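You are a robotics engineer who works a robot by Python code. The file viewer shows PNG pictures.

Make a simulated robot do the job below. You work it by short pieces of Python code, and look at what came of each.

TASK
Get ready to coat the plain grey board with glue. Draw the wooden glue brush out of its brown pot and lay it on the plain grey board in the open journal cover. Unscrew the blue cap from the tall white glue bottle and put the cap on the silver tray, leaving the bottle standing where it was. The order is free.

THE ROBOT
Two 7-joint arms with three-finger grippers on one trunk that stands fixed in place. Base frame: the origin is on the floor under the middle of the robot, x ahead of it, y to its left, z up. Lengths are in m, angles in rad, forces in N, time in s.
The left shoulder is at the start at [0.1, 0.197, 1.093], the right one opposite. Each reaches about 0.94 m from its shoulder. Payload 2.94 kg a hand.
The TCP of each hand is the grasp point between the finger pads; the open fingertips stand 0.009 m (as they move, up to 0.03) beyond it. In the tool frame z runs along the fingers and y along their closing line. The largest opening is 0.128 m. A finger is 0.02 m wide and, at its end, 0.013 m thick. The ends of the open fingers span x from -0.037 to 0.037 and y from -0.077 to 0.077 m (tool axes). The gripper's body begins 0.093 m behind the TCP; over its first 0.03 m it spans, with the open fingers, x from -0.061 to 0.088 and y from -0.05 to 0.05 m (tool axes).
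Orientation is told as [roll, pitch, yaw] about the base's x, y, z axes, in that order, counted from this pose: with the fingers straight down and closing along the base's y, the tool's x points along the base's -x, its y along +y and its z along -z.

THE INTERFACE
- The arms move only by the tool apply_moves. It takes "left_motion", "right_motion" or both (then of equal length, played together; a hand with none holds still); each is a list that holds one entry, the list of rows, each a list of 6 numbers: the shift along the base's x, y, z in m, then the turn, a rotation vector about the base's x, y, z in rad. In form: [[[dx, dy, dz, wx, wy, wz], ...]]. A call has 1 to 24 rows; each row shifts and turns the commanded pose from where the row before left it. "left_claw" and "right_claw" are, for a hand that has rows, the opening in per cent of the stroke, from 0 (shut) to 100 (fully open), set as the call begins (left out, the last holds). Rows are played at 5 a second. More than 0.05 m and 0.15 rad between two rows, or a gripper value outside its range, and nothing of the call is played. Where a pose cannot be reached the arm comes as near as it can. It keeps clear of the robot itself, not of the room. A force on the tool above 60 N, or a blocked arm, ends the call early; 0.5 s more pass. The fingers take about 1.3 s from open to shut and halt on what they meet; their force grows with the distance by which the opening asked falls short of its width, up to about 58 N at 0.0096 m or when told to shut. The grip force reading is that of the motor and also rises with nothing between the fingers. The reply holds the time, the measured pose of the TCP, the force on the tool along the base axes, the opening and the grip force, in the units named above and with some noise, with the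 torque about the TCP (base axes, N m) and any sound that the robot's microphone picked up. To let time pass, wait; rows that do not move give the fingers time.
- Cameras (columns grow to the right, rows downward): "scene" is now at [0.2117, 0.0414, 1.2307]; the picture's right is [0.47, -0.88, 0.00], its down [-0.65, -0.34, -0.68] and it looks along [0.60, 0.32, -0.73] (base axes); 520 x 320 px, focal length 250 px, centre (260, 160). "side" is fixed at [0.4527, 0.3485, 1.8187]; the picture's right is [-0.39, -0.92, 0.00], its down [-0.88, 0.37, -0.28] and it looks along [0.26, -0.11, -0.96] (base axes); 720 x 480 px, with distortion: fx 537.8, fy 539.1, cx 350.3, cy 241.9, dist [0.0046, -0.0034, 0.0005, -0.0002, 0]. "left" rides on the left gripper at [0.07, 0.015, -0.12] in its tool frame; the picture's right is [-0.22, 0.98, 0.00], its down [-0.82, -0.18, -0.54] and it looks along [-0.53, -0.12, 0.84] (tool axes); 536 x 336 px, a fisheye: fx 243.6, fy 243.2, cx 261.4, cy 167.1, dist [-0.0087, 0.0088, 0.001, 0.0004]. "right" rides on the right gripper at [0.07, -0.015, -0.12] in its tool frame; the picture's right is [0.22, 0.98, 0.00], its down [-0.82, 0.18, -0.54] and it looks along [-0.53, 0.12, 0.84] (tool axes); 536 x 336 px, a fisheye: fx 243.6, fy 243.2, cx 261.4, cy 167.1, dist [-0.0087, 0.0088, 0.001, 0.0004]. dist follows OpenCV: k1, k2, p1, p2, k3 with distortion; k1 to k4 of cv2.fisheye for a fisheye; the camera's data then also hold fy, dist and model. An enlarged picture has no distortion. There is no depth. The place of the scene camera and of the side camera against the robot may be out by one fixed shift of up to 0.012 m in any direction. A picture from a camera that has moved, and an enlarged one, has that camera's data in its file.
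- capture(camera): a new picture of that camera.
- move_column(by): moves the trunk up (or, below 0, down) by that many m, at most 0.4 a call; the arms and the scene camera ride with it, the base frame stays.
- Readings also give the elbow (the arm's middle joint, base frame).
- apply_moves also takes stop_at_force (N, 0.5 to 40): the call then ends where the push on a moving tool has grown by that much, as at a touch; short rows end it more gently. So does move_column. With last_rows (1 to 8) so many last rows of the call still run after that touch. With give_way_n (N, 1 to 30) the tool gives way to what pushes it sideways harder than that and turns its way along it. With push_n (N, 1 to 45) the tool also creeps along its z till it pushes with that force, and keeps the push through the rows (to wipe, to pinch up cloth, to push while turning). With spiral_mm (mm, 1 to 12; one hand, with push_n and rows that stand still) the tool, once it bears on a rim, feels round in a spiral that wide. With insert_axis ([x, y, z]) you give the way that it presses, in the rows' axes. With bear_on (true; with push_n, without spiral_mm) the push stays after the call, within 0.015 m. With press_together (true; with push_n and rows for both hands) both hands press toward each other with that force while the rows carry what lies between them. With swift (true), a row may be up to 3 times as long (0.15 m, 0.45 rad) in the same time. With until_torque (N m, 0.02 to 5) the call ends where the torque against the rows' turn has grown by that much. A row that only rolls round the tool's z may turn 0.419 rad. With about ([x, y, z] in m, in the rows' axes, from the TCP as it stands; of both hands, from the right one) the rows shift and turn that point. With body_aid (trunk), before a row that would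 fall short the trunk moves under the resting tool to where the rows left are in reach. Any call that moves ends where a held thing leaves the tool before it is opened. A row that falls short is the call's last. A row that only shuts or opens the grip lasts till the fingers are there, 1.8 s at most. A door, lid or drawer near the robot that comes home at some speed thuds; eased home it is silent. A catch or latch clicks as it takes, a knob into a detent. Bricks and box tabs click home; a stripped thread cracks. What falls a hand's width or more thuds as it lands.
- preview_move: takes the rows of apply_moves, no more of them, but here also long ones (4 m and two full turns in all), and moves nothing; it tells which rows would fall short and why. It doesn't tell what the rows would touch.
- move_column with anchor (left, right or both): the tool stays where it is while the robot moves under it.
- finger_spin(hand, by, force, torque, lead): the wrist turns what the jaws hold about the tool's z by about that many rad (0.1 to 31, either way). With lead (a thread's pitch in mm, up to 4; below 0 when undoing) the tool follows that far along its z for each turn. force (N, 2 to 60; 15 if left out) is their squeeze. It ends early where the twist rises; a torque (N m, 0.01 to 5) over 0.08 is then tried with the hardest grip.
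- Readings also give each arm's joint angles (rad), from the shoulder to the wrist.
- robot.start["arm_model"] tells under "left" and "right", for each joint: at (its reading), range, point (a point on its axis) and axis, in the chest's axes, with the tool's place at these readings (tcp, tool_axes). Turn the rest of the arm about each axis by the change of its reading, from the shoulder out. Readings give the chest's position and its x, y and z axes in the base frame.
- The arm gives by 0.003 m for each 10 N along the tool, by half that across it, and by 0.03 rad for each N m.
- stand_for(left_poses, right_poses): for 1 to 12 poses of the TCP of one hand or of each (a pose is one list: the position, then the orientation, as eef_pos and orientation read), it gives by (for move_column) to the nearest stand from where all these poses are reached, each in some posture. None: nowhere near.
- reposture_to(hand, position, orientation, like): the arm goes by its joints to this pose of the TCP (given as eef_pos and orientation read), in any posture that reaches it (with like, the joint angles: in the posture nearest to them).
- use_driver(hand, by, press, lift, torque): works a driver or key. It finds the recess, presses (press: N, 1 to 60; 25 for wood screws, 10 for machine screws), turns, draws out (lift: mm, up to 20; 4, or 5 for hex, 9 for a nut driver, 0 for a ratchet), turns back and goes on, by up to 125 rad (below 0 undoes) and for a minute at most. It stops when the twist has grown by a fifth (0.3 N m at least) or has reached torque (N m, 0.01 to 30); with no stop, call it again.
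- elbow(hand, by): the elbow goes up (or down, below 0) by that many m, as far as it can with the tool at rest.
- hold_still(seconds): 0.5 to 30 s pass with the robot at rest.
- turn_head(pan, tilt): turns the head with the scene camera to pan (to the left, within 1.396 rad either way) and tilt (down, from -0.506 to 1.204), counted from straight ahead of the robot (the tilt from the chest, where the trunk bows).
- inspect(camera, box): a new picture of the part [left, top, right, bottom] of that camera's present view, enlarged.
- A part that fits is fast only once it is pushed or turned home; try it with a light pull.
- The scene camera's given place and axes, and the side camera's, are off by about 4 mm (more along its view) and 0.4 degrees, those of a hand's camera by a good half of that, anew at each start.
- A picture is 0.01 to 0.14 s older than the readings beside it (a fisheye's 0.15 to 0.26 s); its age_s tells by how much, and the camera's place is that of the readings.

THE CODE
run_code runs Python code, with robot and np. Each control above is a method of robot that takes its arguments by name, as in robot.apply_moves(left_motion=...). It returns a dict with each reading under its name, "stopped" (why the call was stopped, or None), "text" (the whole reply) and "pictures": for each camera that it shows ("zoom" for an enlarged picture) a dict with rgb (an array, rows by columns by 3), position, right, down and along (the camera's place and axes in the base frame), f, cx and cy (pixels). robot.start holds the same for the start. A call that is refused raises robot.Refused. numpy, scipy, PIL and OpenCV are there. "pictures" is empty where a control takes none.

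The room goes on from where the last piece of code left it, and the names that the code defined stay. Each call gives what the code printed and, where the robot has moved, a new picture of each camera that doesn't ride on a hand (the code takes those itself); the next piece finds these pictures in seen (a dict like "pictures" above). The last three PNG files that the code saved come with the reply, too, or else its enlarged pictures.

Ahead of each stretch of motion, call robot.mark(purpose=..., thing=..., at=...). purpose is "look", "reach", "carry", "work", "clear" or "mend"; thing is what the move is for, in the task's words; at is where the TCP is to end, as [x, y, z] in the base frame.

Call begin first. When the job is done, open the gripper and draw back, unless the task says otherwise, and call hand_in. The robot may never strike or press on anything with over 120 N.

Request:
begin()

```text
The code runs in /workdir/runs/start0.
time_s: 0.0
left_eef_pos: [0.4632, 0.3935, 1.0583]
left_orientation: [0.0, 0.0, 0.002]
left_contact_force: [-0.3, -0.3, 0.5]
left_wrist_torque: [-0.01, 0.02, -0.01]
left_gripper_width: 0.1281
left_grip_force: 0.1
left_joint angles: [0.623, 1.798, 0.438, 1.895, 1.897, -1.925, 0.595]
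left_elbow: [0.1891, 0.5434, 1.1694]
right_eef_pos: [0.6107, -0.0211, 1.0686]
right_orientation: [0.001, -0.001, 0.0]
right_contact_force: [0.5, 0.0, 0.9]
right_wrist_torque: [0.02, -0.05, 0.0]
right_gripper_width: 0.1279
right_grip_force: 0.1
right_joint angles: [2.169, 0.855, -0.941, 1.511, -1.471, 1.984, -1.958]
right_elbow: [0.4673, -0.2962, 1.1646]
trunk travel left (down, up): [-0.311, 0.236]
chest position: [0.0728, 0.0004, 1.1075]
chest axes: [[0.8289, 0.0003, -0.5593], [-0.0004, 1.0, 0.0], [0.5593, 0.0002, 0.8289]]
head pan, tilt: [0.485, 0.82]
at 0 s; pictures: scene, side
```

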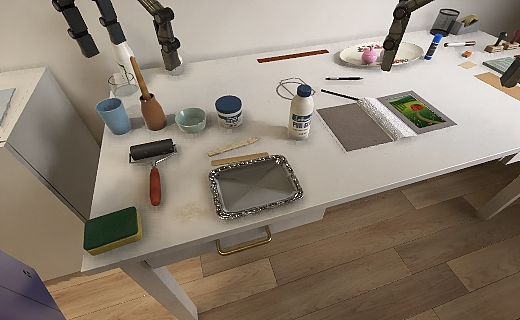

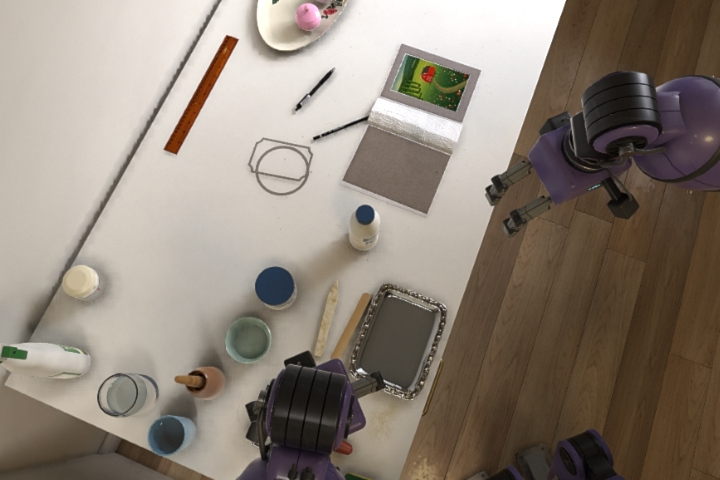

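```python
from PIL import Image
import json
print(robot.start.keys())
print(robot.start['arm_model'])
for c in ['scene','side']:
    p=robot.start['pictures'][c]
    print(c,{k:v for k,v in p.items() if k!='rgb'})
def sv(p,name,s=1):
    im=Image.fromarray(p['rgb'])
    if s!=1: im=im.resize((int(im.width*s),int(im.height*s)),Image.LANCZOS)
    im.save(name)
r=robot.inspect(camera='scene',box=[80,30,240,150]); z1=r['pictures']['zoom']; print({k:v for k,v in z1.items() if k!='rgb'},z1['rgb'].shape)
r=robot.inspect(camera='scene',box=[250,65,360,150]); z2=r['pictures']['zoom']
r=robot.inspect(camera='scene',box=[190,70,470,230]); z3=r['pictures']['zoom']
sv(z1,'a.png');sv(z2,'b.png');sv(z3,'c.png')
```

```text
dict_keys(['stopped', 'text', 'time_s', 'left_eef_pos', 'left_orientation', 'left_contact_force', 'left_wrist_torque', 'left_gripper_width', 'left_grip_force', 'left_joint angles', 'left_elbow', 'right_eef_pos', 'right_orientation', 'right_contact_force', 'right_wrist_torque', 'right_gripper_width', 'right_grip_force', 'right_joint angles', 'right_elbow', 'trunk travel left (down, up)', 'chest position', 'chest axes', 'head pan, tilt', 'pictures', 'arm_model'])
{'left': {'at': [0.62378, 1.79839, 0.43738, 1.89525, 1.89665, -1.9251, 0.59586], 'range': [[-1.15192, 2.96706], [-0.40143, 2.56563], [-2.56563, 2.56563], [0.03491, 2.51327], [-2.86234, 2.86234], [-2.00713, 2.00713], [-3.00197, 3.00197]], 'point': [[0.02, 0.1256, 0.0], [0.0326, 0.1974, 0.0039], [0.0372, 0.3033, 0.03], [0.0632, 0.5434, 0.1171], [0.1177, 0.5133, 0.2102], [0.2204, 0.3932, 0.3752], [0.2512, 0.3932, 0.3296]], 'axis': [[0.0, -0.9553, -0.2955], [0.8117, -0.1726, 0.558], [-0.0422, -0.9702, -0.2387], [0.8715, 0.0811, -0.4837], [-0.4496, 0.5259, -0.722], [-0.4645, -0.8281, -0.3139], [-0.5596, -0.0003, 0.8288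]], 'slides': [False, False, False, False, False, False, False], 'tcp': [0.3536, 0.3932, 0.1779], 'tool_axes': [[-0.8288, -0.0007, -0.5596], [-0.0007, 1.0, -0.0001], [0.5596, 0.0003, -0.8288]]}, 'right': {'at': [2.16997, 0.85451, -0.94143, 1.51163, -1.47096, 1.98409, -1.95791], 'range': [[-1.15192, 2.96706], [-0.40143, 2.56563], [-2.56563, 2.56563], [0.03491, 2.51327], [-2.86234, 2.86234], [-2.00713, 2.00713], [-3.00197, 3.00197]], 'point': [[0.02, -0.1256, 0.0], [0.0378, -0.1886, 0.0322], [0.1145, -0.2281, 0.0992], [0.294, -0.2929, 0.2709], [0.3224, -0.2146, 0.3457], [0.3364, -0.0208, 0.4659], [0.3672, -0.0208, 0.4204]], 'axis': [[0.0, -0.9553, 0.2955], [0.564, -0.244, -0.7889], [0.702, -0.3614, 0.6136], [-0.7119, -0.3324, 0.6187], [0.0611, 0.8483, 0.526], [-0.7671, 0.3771, -0.519], [0.5603, -0.0001, -0.8283]], 'slides': [False, False, False, False, False, False, False], 'tcp': [0.4697, -0.0208, 0.2688], 'tool_axes': [[-0.8283, -0.0004, -0.5603], [-0.0003, 1.0, -0.0003], [0.5603, -0.0001, -0.8283]]}}
scene {'position': array([0.2117, 0.0414, 1.2307]), 'right': array([ 0.466 , -0.8848,  0.    ]), 'down': array([-0.6472, -0.3409, -0.6818]), 'along': array([ 0.6033,  0.3177, -0.7315]), 'f': 250.4, 'cx': 260.0, 'cy': 160.0, 'age_s': 0.046}
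side {'position': array([0.4527, 0.3485, 1.8187]), 'right': array([-0.3885, -0.9215,  0.    ]), 'down': array([-0.884 ,  0.3727, -0.2822]), 'along': array([ 0.26  , -0.1096, -0.9594]), 'f': 537.8, 'cx': 350.3, 'cy': 241.9, 'fy': 539.1, 'dist': array([ 0.0046, -0.0034,  0.0005, -0.0002,  0.    ]), 'model': 'radial', 'age_s': 0.031}
{'position': array([0.2117, 0.0414, 1.2307]), 'right': array([ 0.466 , -0.8848,  0.    ]), 'down': array([-0.6472, -0.3409, -0.6818]), 'along': array([ 0.6033,  0.3177, -0.7315]), 'f': 667.7, 'cx': 526.7, 'cy': 346.7, 'age_s': 0.046} (320, 520, 3)
at 0 s; pictures: a.png, b.png, c.png
```

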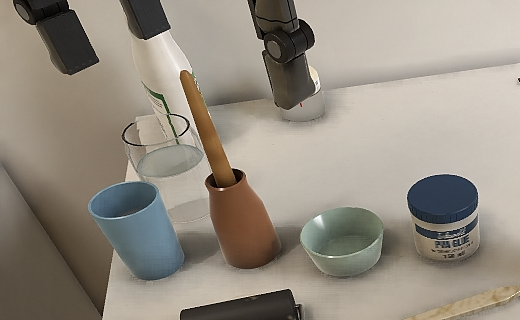

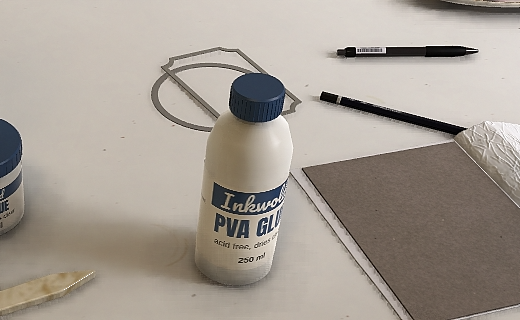

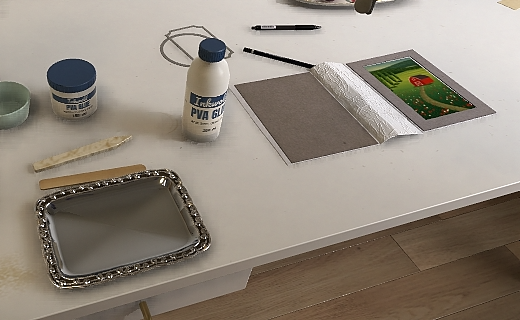

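```python
s1=robot.inspect(camera='side',box=[130,330,280,430])['pictures']['zoom']
s2=robot.inspect(camera='side',box=[305,188,425,268])['pictures']['zoom']
s3=robot.inspect(camera='side',box=[250,25,550,225])['pictures']['zoom']
sv(s1,'a.png');sv(s2,'b.png');sv(s3,'c.png')
for s in (s1,s2,s3,z1,z2,z3): print({k:v for k,v in s.items() if k!='rgb'},s['rgb'].shape)
```

```text
{'position': array([0.4527, 0.3485, 1.8187]), 'right': array([-0.3885, -0.9215,  0.    ]), 'down': array([-0.884 ,  0.3727, -0.2822]), 'along': array([ 0.26  , -0.1096, -0.9594]), 'f': 2584.4, 'cx': 1057.4, 'cy': -420.0, 'age_s': 0.031} (482, 720, 3)
{'position': array([0.4527, 0.3485, 1.8187]), 'right': array([-0.3885, -0.9215,  0.    ]), 'down': array([-0.884 ,  0.3727, -0.2822]), 'along': array([ 0.26  , -0.1096, -0.9594]), 'f': 3227.5, 'cx': 271.6, 'cy': 324.3, 'age_s': 0.031} (482, 720, 3)
{'position': array([0.4527, 0.3485, 1.8187]), 'right': array([-0.3885, -0.9215,  0.    ]), 'down': array([-0.884 ,  0.3727, -0.2822]), 'along': array([ 0.26  , -0.1096, -0.9594]), 'f': 1291.2, 'cx': 240.6, 'cy': 520.9, 'age_s': 0.031} (482, 720, 3)
{'position': array([0.2117, 0.0414, 1.2307]), 'right': array([ 0.466 , -0.8848,  0.    ]), 'down': array([-0.6472, -0.3409, -0.6818]), 'along': array([ 0.6033,  0.3177, -0.7315]), 'f': 667.7, 'cx': 526.7, 'cy': 346.7, 'age_s': 0.046} (320, 520, 3)
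{'position': array([0.2117, 0.0414, 1.2307]), 'right': array([ 0.466 , -0.8848,  0.    ]), 'down': array([-0.6472, -0.3409, -0.6818]), 'along': array([ 0.6033,  0.3177, -0.7315]), 'f': 942.6, 'cx': 90.6, 'cy': 357.6, 'age_s': 0.046} (320, 520, 3)
{'position': array([0.2117, 0.0414, 1.2307]), 'right': array([ 0.466 , -0.8848,  0.    ]), 'down': array([-0.6472, -0.3409, -0.6818]), 'along': array([ 0.6033,  0.3177, -0.7315]), 'f': 465.0, 'cx': 130.0, 'cy': 178.6, 'age_s': 0.046} (320, 520, 3)
at 0 s; pictures: a.png, b.png, c.png
```

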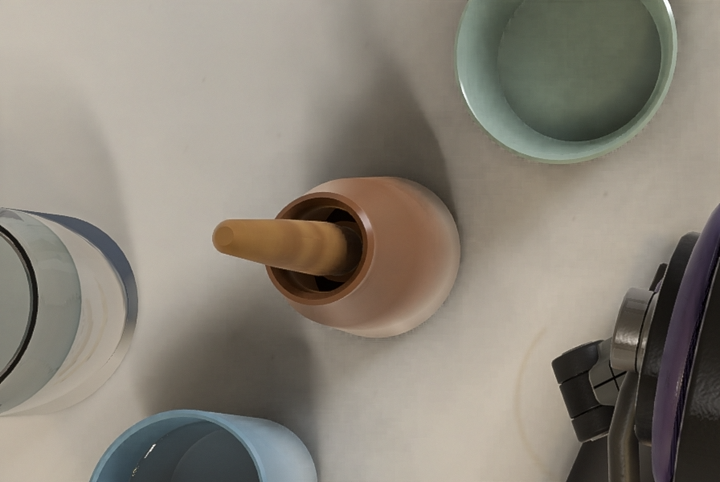

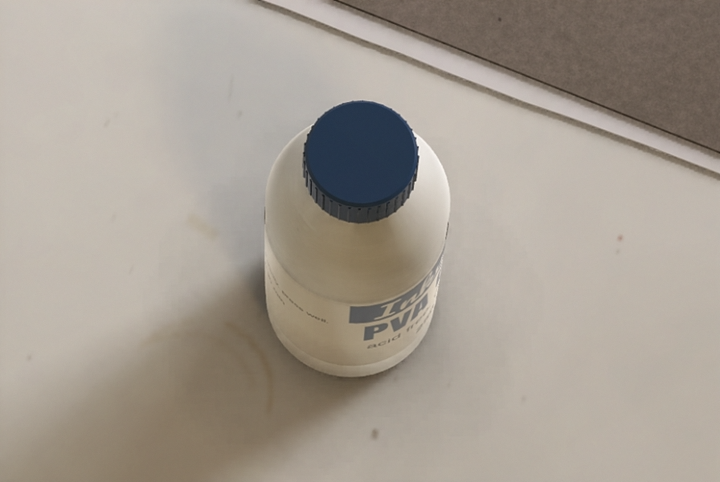

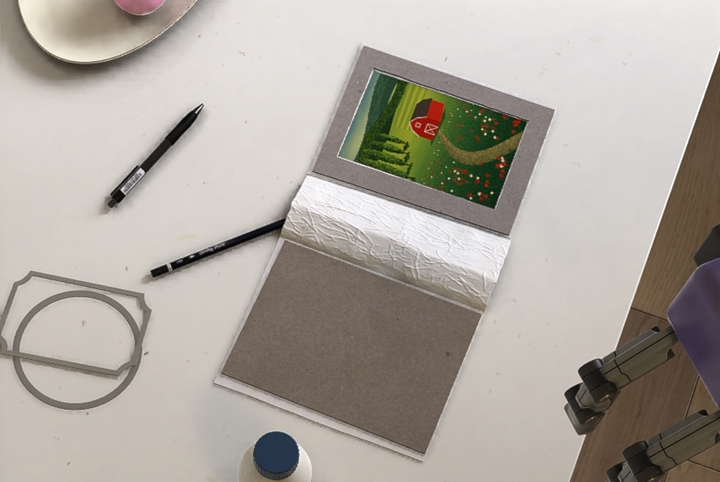

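```python
import cv2
def ray(p,u,v):
    if p.get('model')=='radial':
        K=np.array([[p['f'],0,p['cx']],[0,p['fy'],p['cy']],[0,0,1]])
        x,y=cv2.undistortPoints(np.array([[[u,v]]],float),K,np.array(p['dist']))[0,0]
    elif p.get('model') is not None and 'fish' in p.get('model'):
        K=np.array([[p['f'],0,p['cx']],[0,p['fy'],p['cy']],[0,0,1]])
        x,y=cv2.fisheye.undistortPoints(np.array([[[u,v]]],float),K,np.array(p['dist']))[0,0]
    else:
        x=(u-p['cx'])/p['f'];y=(v-p['cy'])/p['f']
    d=x*np.array(p['right'])+y*np.array(p['down'])+np.array(p['along'])
    return np.array(p['position']),d/np.linalg.norm(d)
def tri(*obs):
    A=np.zeros((3,3));b=np.zeros(3);R=[]
    for p,u,v in obs:
        o,d=ray(p,u,v);M=np.eye(3)-np.outer(d,d);A+=M;b+=M@o;R.append((o,M))
    X=np.linalg.solve(A,b)
    return X.round(4),[round(float(np.linalg.norm(M@(X-o))),4) for o,M in R]
def onz(p,u,v,z):
    o,d=ray(p,u,v);return (o+d*(z-o[2])/d[2]).round(4)
def proj(p,X):
    d=np.array(X)-p['position'];c=np.array([d@p['right'],d@p['down'],d@p['along']])
    if p.get('model') is not None and 'fish' in p.get('model'):
        K=np.array([[p['f'],0,p['cx']],[0,p['fy'],p['cy']],[0,0,1]])
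        return cv2.fisheye.projectPoints(c.reshape(1,1,3),np.zeros(3),np.zeros(3),K,np.array(p['dist']))[0][0,0]
    return np.array([p['cx']+p['f']*c[0]/c[2],p['cy']+p.get('fy',p['f'])*c[1]/c[2]])
print('cap top',tri((z2,257,88),(s2,361.5,152)))
print('brush tip',tri((z1,185,72),(s1,222,236)))
print('pot mouth',tri((z1,225.5,180),(s1,320,248)))
print('brush at mouth',tri((z1,226,181),(s1,328,250)))
print('board c1',tri((z3,233.5,85.5),(s3,220,373)), tri((z2,302,168),(s3,220,373)))
print('board c2',tri((z3,292,162),(s3,424,454)))
print('board c3',tri((z3,379,143),(s3,482,314)))
print('board c4',tri((z3,309,72),(s3,284,239)))
print('far c',tri((z3,411,49.5),(s3,363,45)),tri((z3,497,112),(s3,555,110)))
print('pencil end',tri((z2,321,96),(s3,150,274)))
print('pen tip',tri((z2,478,51),(s3,203,104)))
S=robot.start['pictures']['side'];C=robot.start['pictures']['scene']
```

```text
cap top (array([0.7393, 0.1984, 0.9056]), [0.0001, 0.0001])
brush tip (array([0.5868, 0.5832, 0.9625]), [0.0003, 0.0003])
pot mouth (array([0.5859, 0.5823, 0.8521]), [0.0001, 0.0001])
brush at mouth (array([0.5841, 0.5797, 0.8527]), [0.0, 0.0])
board c1 (array([0.8723, 0.1911, 0.7606]), [0.0004, 0.0004]) (array([0.8723, 0.1906, 0.7615]), [0.0011, 0.0011])
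board c2 (array([0.7335, 0.0568, 0.7622]), [0.0012, 0.0012])
board c3 (array([ 0.8332, -0.0473,  0.7623]), [0.001, 0.001])
board c4 (array([0.9709, 0.0868, 0.7615]), [0.0004, 0.0004])
far c (array([ 1.1304, -0.0642,  0.7628]), [0.0, 0.0]) (array([ 0.9951, -0.202 ,  0.7634]), [0.0011, 0.0011])
pencil end (array([0.9859, 0.2118, 0.7619]), [0.0012, 0.0012])
pen tip (array([1.1284, 0.1014, 0.7655]), [0.0008, 0.0008])
at 0 s; pictures: none, as the robot has not moved
```

```python
L0=robot.capture(camera='left')['pictures']['left'];R0=robot.capture(camera='right')['pictures']['right']
print({k:v for k,v in L0.items() if k!='rgb'})
g=robot.inspect(camera='side',box=[470,110,665,240])['pictures']['zoom']
sv(L0,'a.png',2);sv(R0,'b.png',2);sv(g,'c.png')
```

```text
{'position': array([0.3928, 0.4088, 1.1764]), 'right': array([2.136e-01, 9.769e-01, 6.000e-04]), 'down': array([ 0.8218, -0.18  ,  0.5406]), 'along': array([ 0.5282, -0.115 , -0.8413]), 'f': 243.6, 'cx': 261.4, 'cy': 167.1, 'fy': 243.2, 'dist': array([-0.0087,  0.0088,  0.001 ,  0.0004]), 'model': 'fisheye', 'age_s': 0.185}
at 0 s; pictures: a.png, b.png, c.png
```

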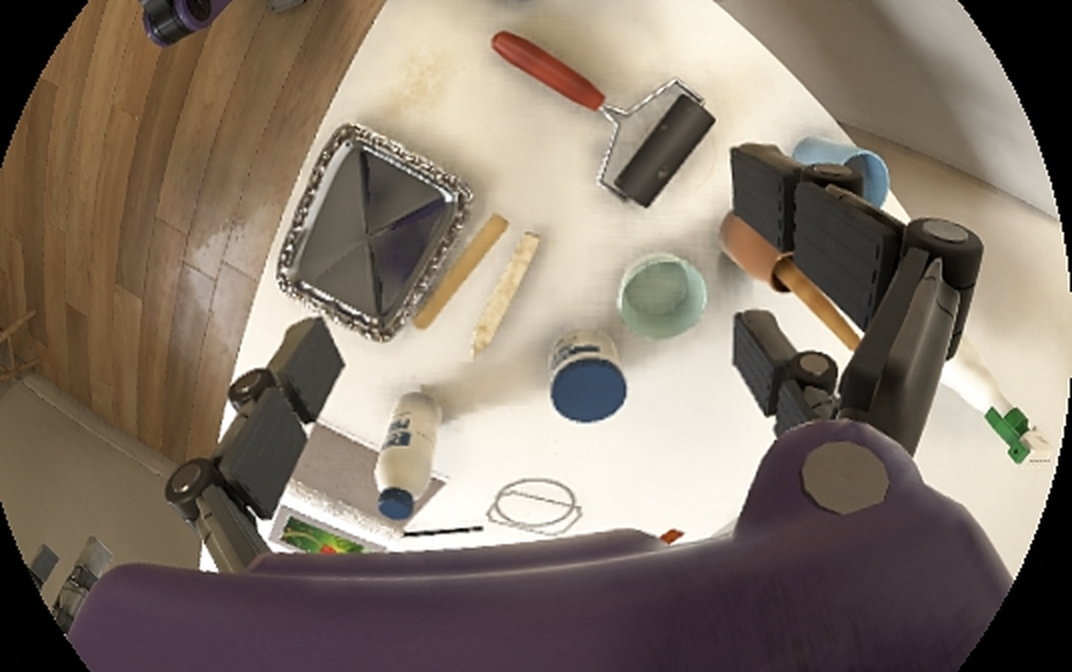

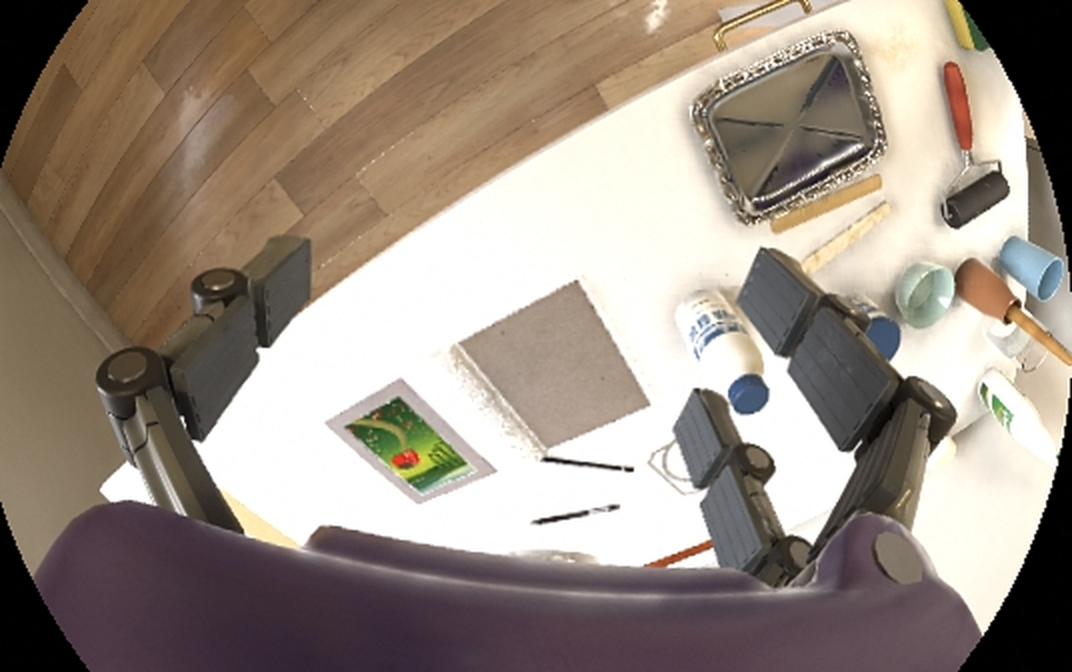

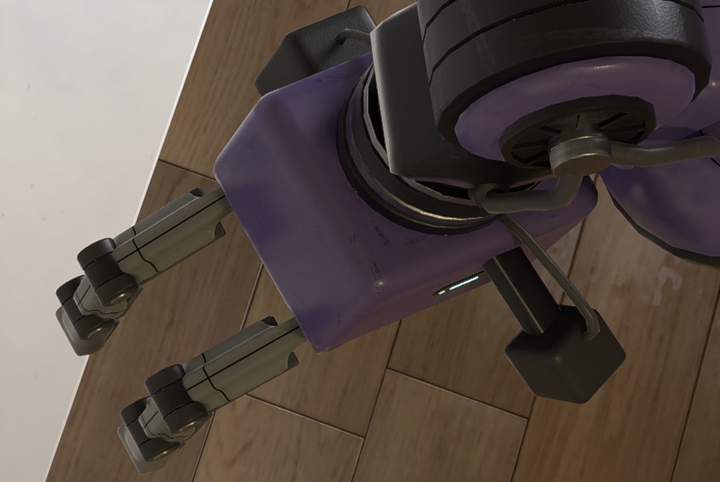

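```python
from scipy.spatial.transform import Rotation as Rot
R0m=np.array([[-1,0,0],[0,1,0],[0,0,-1.]])
def Rof(o): return Rot.from_euler('xyz',o).as_matrix()@R0m
def oof(R): return Rot.from_matrix(R@R0m.T).as_euler('xyz')
st=robot.start
Rr=Rof(st['right_orientation']);pr=np.array(st['right_eef_pos'])
def tool_on_y(p,u,v,y,R,t):
    o,d=ray(p,u,v);o=R.T@(o-t);d=R.T@d
    return (o+d*(y-o[1])/d[1]).round(4)
for u,v,y in [(762,248,.064),(737,300,.064),(697,389,.064),(673,430,.064),(310,238,-.064),(311,298,-.064),(822,293,.064),(787,356,.064),(268,272,-.064),(271,345,-.064)]:
    print(tool_on_y(R0,u/2,v/2,y,Rr,pr))
zt=0.757
print('table edge',onz(S,402,478,zt),onz(S,564,2,zt))
for n,(u,v) in dict(t1=(384,283),t2=(448,305),t3=(414,401),t4=(349,375),tc=(399,341)).items(): print(n,onz(S,u,v,0.77))
print('tray centre',tri((R0,802/2,125/2),(L0,369/2,240/2)))
print('cap',tri((R0,749/2,398/2),(L0,395/2,506/2),(s2,361.5,152),(z2,257,88)))
print('blue cup rim',tri((z1,124,200),(S,166,435)),'bowl',tri((z1,342,232),(S,247,339)),'jar',tri((z1,442,191),(S,274,285)),'glass',tri((z1,155,131),(S,118,395)))
print('board c',tri((R0,577/2,280/2),(s3,424,454),(z3,292,162)),tri((R0,650/2,406/2),(s3,220,373),(z2,302,168)))
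t1=robot.inspect(camera='side',box=[310,275,490,410])['pictures']['zoom'];sv(t1,'a.png')
z4=robot.inspect(camera='scene',box=[95,48,205,135])['pictures']['zoom'];sv(z4,'b.png',2)
z5=robot.inspect(camera='scene',box=[260,80,350,145])['pictures']['zoom'];sv(z5,'c.png',2)
```

```text
[0.0376 0.064  0.002 ]
[0.0192 0.064  0.003 ]
[-0.0143  0.064   0.0009]
[-0.0345  0.064   0.002 ]
[ 0.0104 -0.064   0.0058]
[-0.0107 -0.064   0.007 ]
[ 0.0406  0.064  -0.0308]
[ 0.0219  0.064  -0.0303]
[ 0.013  -0.064  -0.0221]
[-0.0079 -0.064  -0.0233]
table edge [0.292  0.3141 0.757 ] [ 1.088  -0.4682  0.757 ]
t1 [0.6326 0.2    0.77  ]
t2 [0.5436 0.1019 0.77  ]
t3 [0.4058 0.2391 0.77  ]
t4 [0.4963 0.3328 0.77  ]
tc [0.5174 0.2193 0.77  ]
tray centre (array([0.5209, 0.2327, 0.7593]), [0.0008, 0.0008])
cap (array([0.7418, 0.2016, 0.8992]), [0.0031, 0.0075, 0.0041, 0.0045])
blue cup rim (array([0.5231, 0.6613, 0.8412]), [0.0005, 0.0005]) bowl (array([0.6309, 0.4854, 0.7912]), [0.0004, 0.0004]) jar (array([0.6995, 0.3995, 0.8286]), [0.0005, 0.0005]) glass (array([0.6158, 0.7127, 0.8576]), [0.0007, 0.0007])
board c (array([0.7326, 0.0586, 0.7655]), [0.0034, 0.0006, 0.0033]) (array([0.8719, 0.1911, 0.764 ]), [0.0025, 0.0013, 0.0023])
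at 0 s; pictures: a.png, b.png, c.png
```

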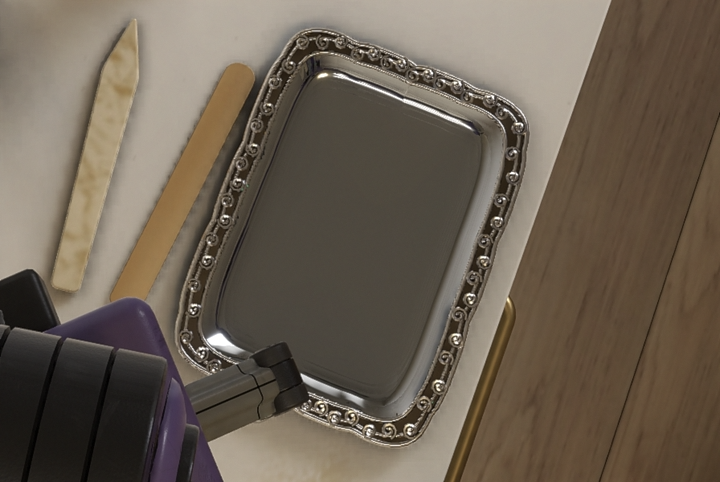

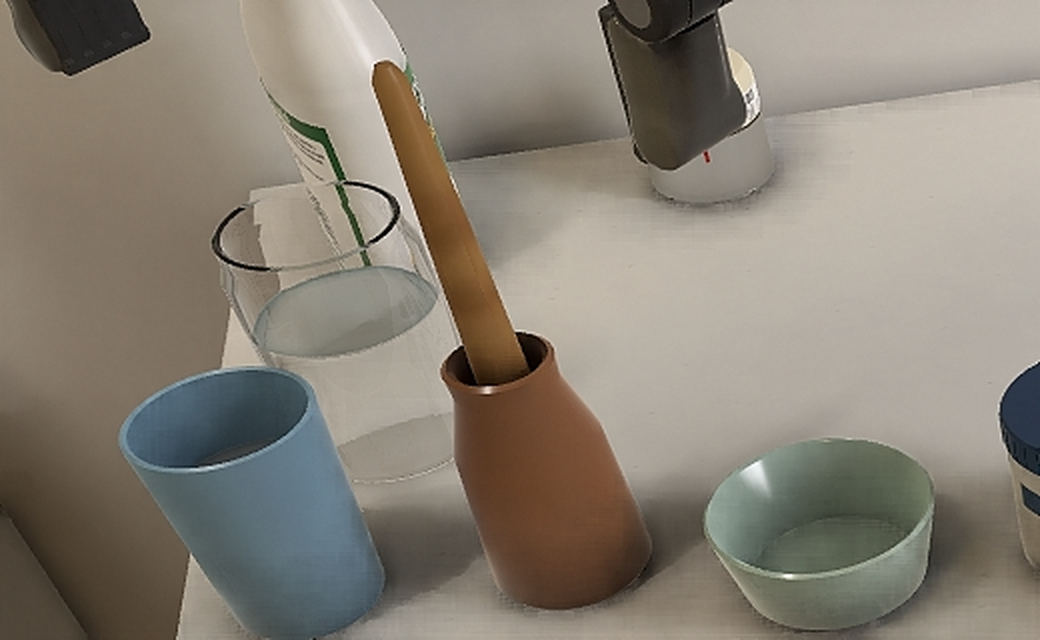

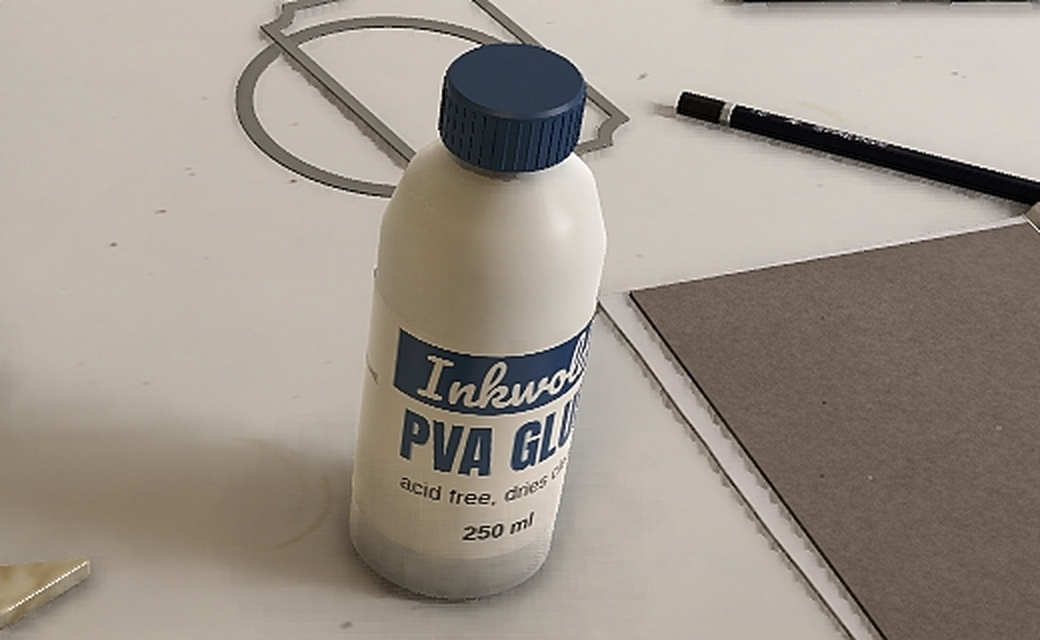

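```python
def Rtool(yaw,pitch,up):
    # tool z heading yaw (deg), pitched down by pitch (deg); up=True: camera (tool x) on top
    y,p=np.radians([yaw,pitch])
    z=np.array([np.cos(y)*np.cos(p),np.sin(y)*np.cos(p),-np.sin(p)])
    x=np.array([np.cos(y)*np.sin(p),np.sin(y)*np.sin(p),np.cos(p)])*(1 if up else -1)
    return np.column_stack([x,np.cross(z,x),z])
def row(p0,Ra,p1,Rb): return list(np.array(p1)-p0)+list(Rot.from_matrix(Rb@Ra.T).as_rotvec())
pl=np.array(st['left_eef_pos']);Rl=Rof(st['left_orientation'])
B=np.array([0.7393,0.1984])
for yaw in (35,50,65):
  for up in (False,True):
    r=robot.preview_move(right_motion=[[row(pr,Rr,[B[0],B[1],0.815],Rtool(yaw,22,up))]])
    print(yaw,up,r['text'])
print(r.keys())
print(robot.preview_move(left_motion=[[row(pl,Rl,[B[0],B[1],0.96],Rl),[0,0,-.04,0,0,0]]])['text'])
for p,yaw in [([0.8216,0.042,0.795],44),([0.81,0.067,0.795],7),([0.883,0.102,0.795],224)]:
    print(p,robot.stand_for(left_poses=[p+list(oof(Rtool(yaw,90,False)))])['text'])
```

```text
35 False right hand would fall short: row 1 (row 1: joint 5 at its end (1 is at the shoulder); short by 0.037 m and 0.14 rad; another posture of the arm reaches the last pose; with body_aid the robot looks for a place from which the rows are in reach)
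35 True right hand would fall short: row 1 (row 1: joint 5 at its end (1 is at the shoulder); short by 0.018 m and 0.122 rad; another posture of the arm reaches the last pose; with body_aid the robot looks for a place from which the rows are in reach)
50 False every row is in reach
50 True every row is in reach
65 False every row is in reach
65 True every row is in reach
dict_keys(['stopped', 'text', 'every row is in reach', 'pictures'])
left hand would fall short: row 1, 2 (row 1: the arm would meet the robot's body; short by 0.139 m and 0.0 rad; the last pose is in reach with the trunk moved by 0.1 m; with body_aid the robot looks for a place from which the rows are in reach)
[0.8216, 0.042, 0.795] by: None
[0.81, 0.067, 0.795] by: None
[0.883, 0.102, 0.795] by: None
at 0 s; pictures: scene, side
```

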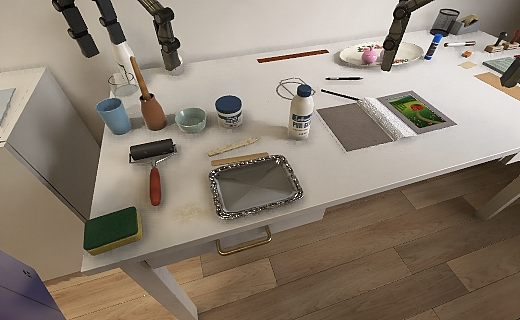

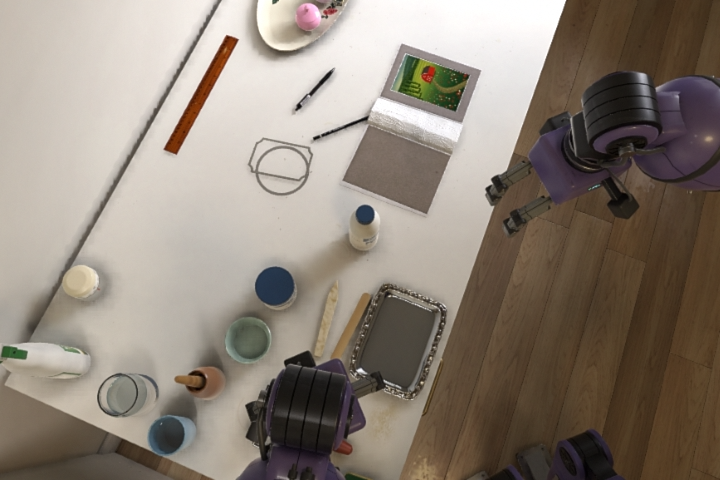

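```python
from scipy.optimize import least_squares
AM=st['arm_model']
chest=dict(p=np.array(st['chest position']),R=np.array(st['chest axes']).T)
def fk(h,q,full=False):
    m=AM[h];R=np.eye(3);t=np.zeros(3);pts=[]
    for i in range(7):
        a=np.array(m['axis'][i]);a=a/np.linalg.norm(a);c=np.array(m['point'][i])
        pts.append(R@c+t)
        Ri=Rot.from_rotvec(a*(q[i]-m['at'][i])).as_matrix()
        t=R@(c-Ri@c)+t;R=R@Ri
    p=chest['R']@(R@np.array(m['tcp'])+t)+chest['p'];Rt=chest['R']@R@np.array(m['tool_axes']).T
    if full: return p,Rt,[chest['R']@x+chest['p'] for x in pts]
    return p,Rt
for h in ('left','right'):
    p,R,pts=fk(h,st[h+'_joint angles'],True);print(p.round(3),R.round(2));print(np.round(pts,3))
def ik(h,p,R,q0,w=0.01):
    rg=np.array(AM[h]['range']);q0=np.clip(q0,rg[:,0]+1e-3,rg[:,1]-1e-3)
    def f(q):
        pp,RR=fk(h,q);return np.r_[pp-p,0.3*Rot.from_matrix(RR@R.T).as_rotvec(),w*(q-q0)*0.1]
    s=least_squares(f,q0,bounds=(rg[:,0],rg[:,1]));return s.x,np.linalg.norm(s.fun[:6])
for x in (0.70,0.74,0.76,0.78,0.80):
    p=[x,0.067,0.795]
    print(p,robot.stand_for(left_poses=[p+[0,0,0]])['text'],ik('left',np.array(p),R0m,st['left_joint angles']))
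for pit in (85,80,75,70,60):
    p=[0.81,0.067,0.795]
    print(pit,robot.stand_for(left_poses=[p+list(oof(Rtool(7,pit,False)))])['text'],ik('left',np.array(p),Rtool(7,pit,False),st['left_joint angles']))
for z in (0.90,0.92,0.95,0.98):
    p=[B[0],B[1],z]
    print(p,robot.stand_for(left_poses=[p+[0,0,0]])['text'],ik('left',np.array(p),R0m,st['left_joint angles']))
```

```text
[0.465 0.394 1.057] [[-1. -0.  0.]
 [-0.  1. -0.]
 [-0. -0. -1.]]
[[0.089 0.126 1.096]
 [0.102 0.198 1.092]
 [0.12  0.304 1.112]
 [0.19  0.544 1.169]
 [0.288 0.514 1.216]
 [0.465 0.394 1.295]
 [0.465 0.394 1.24 ]]
[ 0.613 -0.021  1.067] [[-1.  0.  0.]
 [ 0.  1.  0.]
 [-0.  0. -1.]]
[[ 0.089 -0.125  1.096]
 [ 0.122 -0.188  1.113]
 [ 0.223 -0.228  1.126]
 [ 0.468 -0.293  1.167]
 [ 0.534 -0.214  1.213]
 [ 0.613 -0.021  1.305]
 [ 0.613 -0.021  1.25 ]]
[0.7, 0.067, 0.795] by: 0.0 (array([ 1.59465174,  0.61038198, -0.61886495,  1.28319055,  0.97037385,
       -1.85720205,  0.75440123]), np.float64(1.1279842474686888e-05))
[0.74, 0.067, 0.795] by: 0.0 (array([ 1.68318564,  0.55709293, -0.63176058,  1.05466927,  0.94236717,
       -1.79414361,  0.63790541]), np.float64(1.5489221811707335e-05))
[0.76, 0.067, 0.795] by: None (array([ 1.73610704,  0.52233637, -0.63767542,  0.91617161,  0.92723109,
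       -1.75426059,  0.57086806]), np.float64(1.9621699845964327e-05))
[0.78, 0.067, 0.795] by: None (array([ 1.8001959 ,  0.47769531, -0.64225973,  0.7465256 ,  0.9105541 ,
       -1.70374446,  0.49190801]), np.float64(2.7686411948106228e-05))
[0.8, 0.067, 0.795] by: None (array([ 1.892113  ,  0.40995297, -0.64304722,  0.500503  ,  0.8903486 ,
       -1.62711989,  0.38285282]), np.float64(5.495583889022711e-05))
85 by: None (array([ 1.83922595,  0.44395692, -0.64084363,  0.63998628,  0.84989303,
       -1.59725081,  0.56606249]), np.float64(3.4866923421594135e-05))
80 by: None (array([ 1.76422076,  0.49169922, -0.64117184,  0.83337034,  0.80729441,
       -1.58738468,  0.65171228]), np.float64(2.215248484524679e-05))
75 by: None (array([ 1.70422997,  0.52397387, -0.63970678,  0.97845898,  0.75196223,
       -1.56571769,  0.716955  ]), np.float64(1.6878571147021083e-05))
70 by: 0.0 (array([ 1.65115461,  0.54721639, -0.63807788,  1.09692395,  0.68686402,
       -1.53885906,  0.77134074]), np.float64(1.4095961376733431e-05))
60 by: 0.0 (array([ 1.55466806,  0.57453072, -0.63512896,  1.28167367,  0.53143474,
       -1.47706714,  0.86025638]), np.float64(1.1893182604053105e-05))
[np.float64(0.7393), np.float64(0.1984), 0.9] by: 0.1 (array([ 1.71455528,  0.81751804, -0.53198172,  1.15878395,  1.06338035,
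       -1.95776379,  0.50970829]), np.float64(1.4514546765628977e-05))
[np.float64(0.7393), np.float64(0.1984), 0.92] by: 0.1 (array([ 1.74659966,  0.82290531, -0.52981326,  1.15211169,  1.07370705,
       -1.98591612,  0.51097683]), np.float64(1.4816800670371983e-05))
[np.float64(0.7393), np.float64(0.1984), 0.95] by: 0.1 (array([ 1.80917646,  0.84599466, -0.56713345,  1.13570088,  1.12345106,
       -2.00708186,  0.52068542]), np.float64(1.5570327751678436e-05))
[np.float64(0.7393), np.float64(0.1984), 0.98] by: 0.1 (array([ 1.888505  ,  0.88086748, -0.64678114,  1.11123438,  1.20531433,
       -2.0070564 ,  0.53360478]), np.float64(1.6963664872487497e-05))
at 0 s; pictures: scene, side
```

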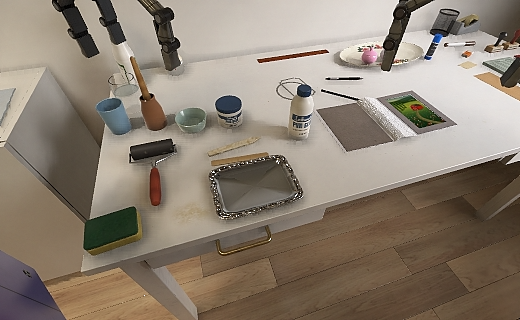

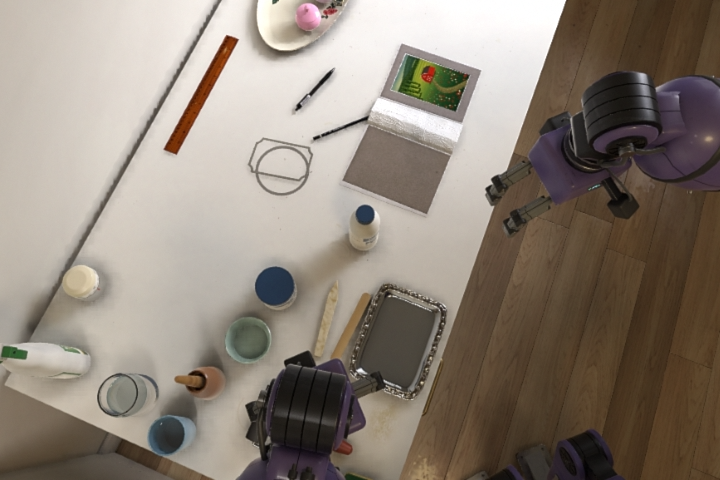

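```python
Z=[0]*6
for yaw in (50,60,70):
  for up in (False,True):
    Rh=Rtool(yaw,22,up);ph=np.array([B[0],B[1],0.815]);pre=ph-0.1*Rh[:,2]
    r=robot.preview_move(right_motion=[[row(pr,Rr,pre,Rh),row(pre,Rh,ph,Rh),Z,Z,Z]],left_motion=[[Z,Z,row(pl,Rl,[B[0],B[1],0.98],Rl),[0,0,-.03,0,0,0],[0,0,-.035,0,0,0]]])
    print(yaw,up,r['text'])
away=[-0.2,-0.3,0,0,0,0]
for pit in (90,85,80,75):
  for p,yaw in [([0.8216,0.042,0.795],44),([0.81,0.067,0.795],7)]:
    print(pit,yaw,robot.preview_move(right_motion=[[away,Z]],left_motion=[[Z,row(pl,Rl,p,Rtool(yaw,pit,False))]])['text'])
def track(h,q,poses,n=12):
    q=np.array(q,float);p0,Ra=fk(h,q);out=[]
    for p1,Rb in poses:
        w=Rot.from_matrix(Rb@Ra.T).as_rotvec();em=0
        for s in np.linspace(0,1,n+1)[1:]:
            q,e=ik(h,p0+s*(np.array(p1)-p0),Rot.from_rotvec(w*s).as_matrix()@Ra,q);em=max(em,e)
        print('  ',q.round(2),round(em,4),'elbow',fk(h,q,True)[2][3].round(2),'turn',round(np.degrees(np.linalg.norm(w))));p0,Ra=np.array(p1),Rb
    return q
for up in (False,True):
    Rh=Rtool(58,22,up);track('right',st['right_joint angles'],[(ph-0.1*Rh[:,2],Rh),(ph,Rh)])
```

```text
50 False left hand would fall short: row 3, 4, 5 (row 3: the arm would meet the robot's body; short by 0.136 m and 0.0 rad; the last pose is in reach with the trunk moved by 0.05 m; with body_aid the robot looks for a place from which the rows are in reach)
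50 True left hand would fall short: row 3, 4, 5 (row 3: the arm would meet the robot's body; short by 0.132 m and 0.0 rad; the last pose is in reach with the trunk moved by 0.05 m; with body_aid the robot looks for a place from which the rows are in reach)
60 False left hand would fall short: row 3, 4, 5 (row 3: the arm would meet the robot's body; short by 0.132 m and 0.0 rad; the last pose is in reach with the trunk moved by 0.05 m; with body_aid the robot looks for a place from which the rows are in reach)
60 True left hand would fall short: row 3, 4, 5 (row 3: the arm would meet the robot's body; short by 0.132 m and 0.0 rad; the last pose is in reach with the trunk moved by 0.05 m; with body_aid the robot looks for a place from which the rows are in reach)
70 False left hand would fall short: row 3, 4, 5 (row 3: the arm would meet the robot's body; short by 0.133 m and 0.0 rad; the last pose is in reach with the trunk moved by 0.05 m; with body_aid the robot looks for a place from which the rows are in reach)
right hand would fall short: row 1, 2 (row 1: joint 7 at its end (1 is at the shoulder); short by 0.037 m and 0.227 rad; another posture of the arm reaches the last pose; with body_aid the robot looks for a place from which the rows are in reach)
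70 True left hand would fall short: row 3, 4, 5 (row 3: the arm would meet the robot's body; short by 0.135 m and 0.0 rad; the last pose is in reach with the trunk moved by 0.05 m; with body_aid the robot looks for a place from which the rows are in reach)
90 44 left hand would fall short: row 2 (row 2: the arm would meet the robot's body; short by 0.342 m and 0.471 rad; no clear posture reaches the last pose from here; it does with the tool turned by [-0.384, -0.367, 0.0] rad about the base axes; with body_aid the robot looks for a place from which the rows are in reach)
90 7 left hand would fall short: row 2 (row 2: the arm would meet the robot's body; short by 0.32 m and 0.07 rad; no clear posture reaches the last pose from here; it does with the tool turned by [0.07, -0.524, 0.0] rad about the base axes; with body_aid the robot looks for a place from which the rows are in reach)
85 44 left hand would fall short: row 2 (row 2: the arm would meet the robot's body; short by 0.332 m and 0.454 rad; no clear posture reaches the last pose from here; it does with the tool turned by [-0.384, -0.367, -0.052] rad about the base axes; with body_aid the robot looks for a place from which the rows are in reach)
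85 7 left hand would fall short: row 2 (row 2: the arm would meet the robot's body; short by 0.308 m and 0.087 rad; no clear posture reaches the last pose from here; it does with the tool turned by [0.419, -0.332, 0.035] rad about the base axes; with body_aid the robot looks for a place from which the rows are in reach)
80 44 left hand would fall short: row 2 (row 2: the arm would meet the robot's body; short by 0.329 m and 0.454 rad; no clear posture reaches the last pose from here; it does with the tool turned by [0.0, -0.262, -0.035] rad about the base axes; with body_aid the robot looks for a place from which the rows are in reach)
80 7 left hand would fall short: row 2 (row 2: the arm would meet the robot's body; short by 0.304 m and 0.122 rad; no clear posture reaches the last pose from here; it does with the tool turned by [0.035, -0.262, 0.0] rad about the base axes; with body_aid the robot looks for a place from which the rows are in reach)
75 44 left hand would fall short: row 2 (row 2: the arm would meet the robot's body; short by 0.324 m and 0.454 rad; no clear posture reaches the last pose from here; it does with the tool turned by [-0.175, -0.175, -0.07] rad about the base axes; with body_aid the robot looks for a place from which the rows are in reach)
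75 7 left hand would fall short: row 2 (row 2: the arm would meet the robot's body; short by 0.295 m and 0.14 rad; the last pose is in reach with the trunk moved by 0.05 m; with body_aid the robot looks for a place from which the rows are in reach)
   [ 1.51  0.88 -1.05  1.75 -2.32  0.38 -2.76] 0.0 elbow [ 0.41 -0.36  0.96] turn 87
   [ 1.63  0.64 -1.17  1.39 -2.25  0.28 -2.84] 0.0 elbow [ 0.44 -0.27  0.96] turn 0
   [ 1.24  0.64 -0.6   1.74 -2.19  0.68 -0.09] 0.0 elbow [ 0.36 -0.32  0.86] turn 133
   [ 1.38  0.44 -0.69  1.38 -2.17  0.57 -0.21] 0.0 elbow [ 0.4  -0.24  0.87] turn 0
at 0 s; pictures: scene, side
```

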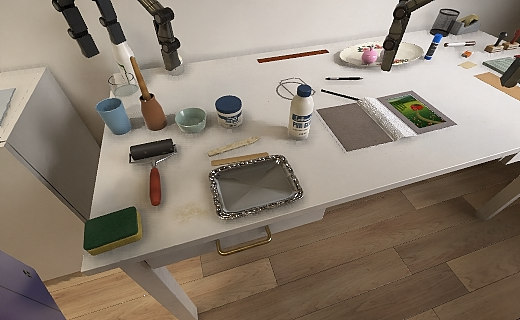

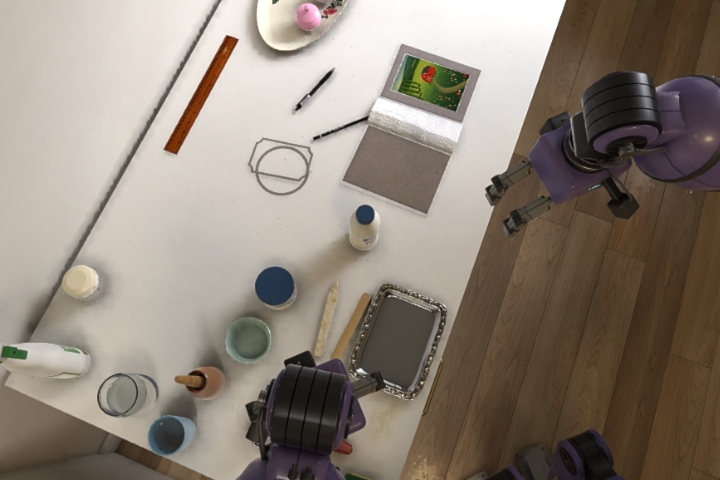

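```python
hl=robot.inspect(camera='left',box=[140,186,270,268])['pictures']['zoom']
hr=robot.inspect(camera='right',box=[270,132,400,214])['pictures']['zoom']
hl2=robot.inspect(camera='left',box=[335,98,465,180])['pictures']['zoom']
from PIL import ImageDraw
def ov(p,name,curves=(),s=2):
    im=Image.fromarray(p['rgb']);im=im.resize((im.width*s,im.height*s),Image.LANCZOS);d=ImageDraw.Draw(im)
    for c in curves:
        for X in c:
            u,v=(proj(p,X)+0.5)*s-0.5;d.ellipse([u-1,v-1,u+1,v+1],fill=(255,0,0))
    im.save(name)
def circ(c,z,r,n=24): return [[c[0]+r*np.cos(a),c[1]+r*np.sin(a),z] for a in np.linspace(0,2*np.pi,n,endpoint=False)]
board=[[0.8723,0.1911,0.7615],[0.7335,0.0568,0.762],[0.8332,-0.0473,0.762],[0.9709,0.0868,0.7615]]
P=np.array([0.5859,0.5823])
cv=[circ(B,0.9056,0.0168),circ(B,0.887,0.0168),circ(B,0.757,0.028),circ(B,0.855,0.028),board,circ(P,0.852,0.02),circ(P,0.757,0.031)]
ov(hl,'a.png',cv);ov(hr,'b.png',cv);ov(z5,'c.png',cv)
```

```text
at 0 s; pictures: a.png, b.png, c.png
```

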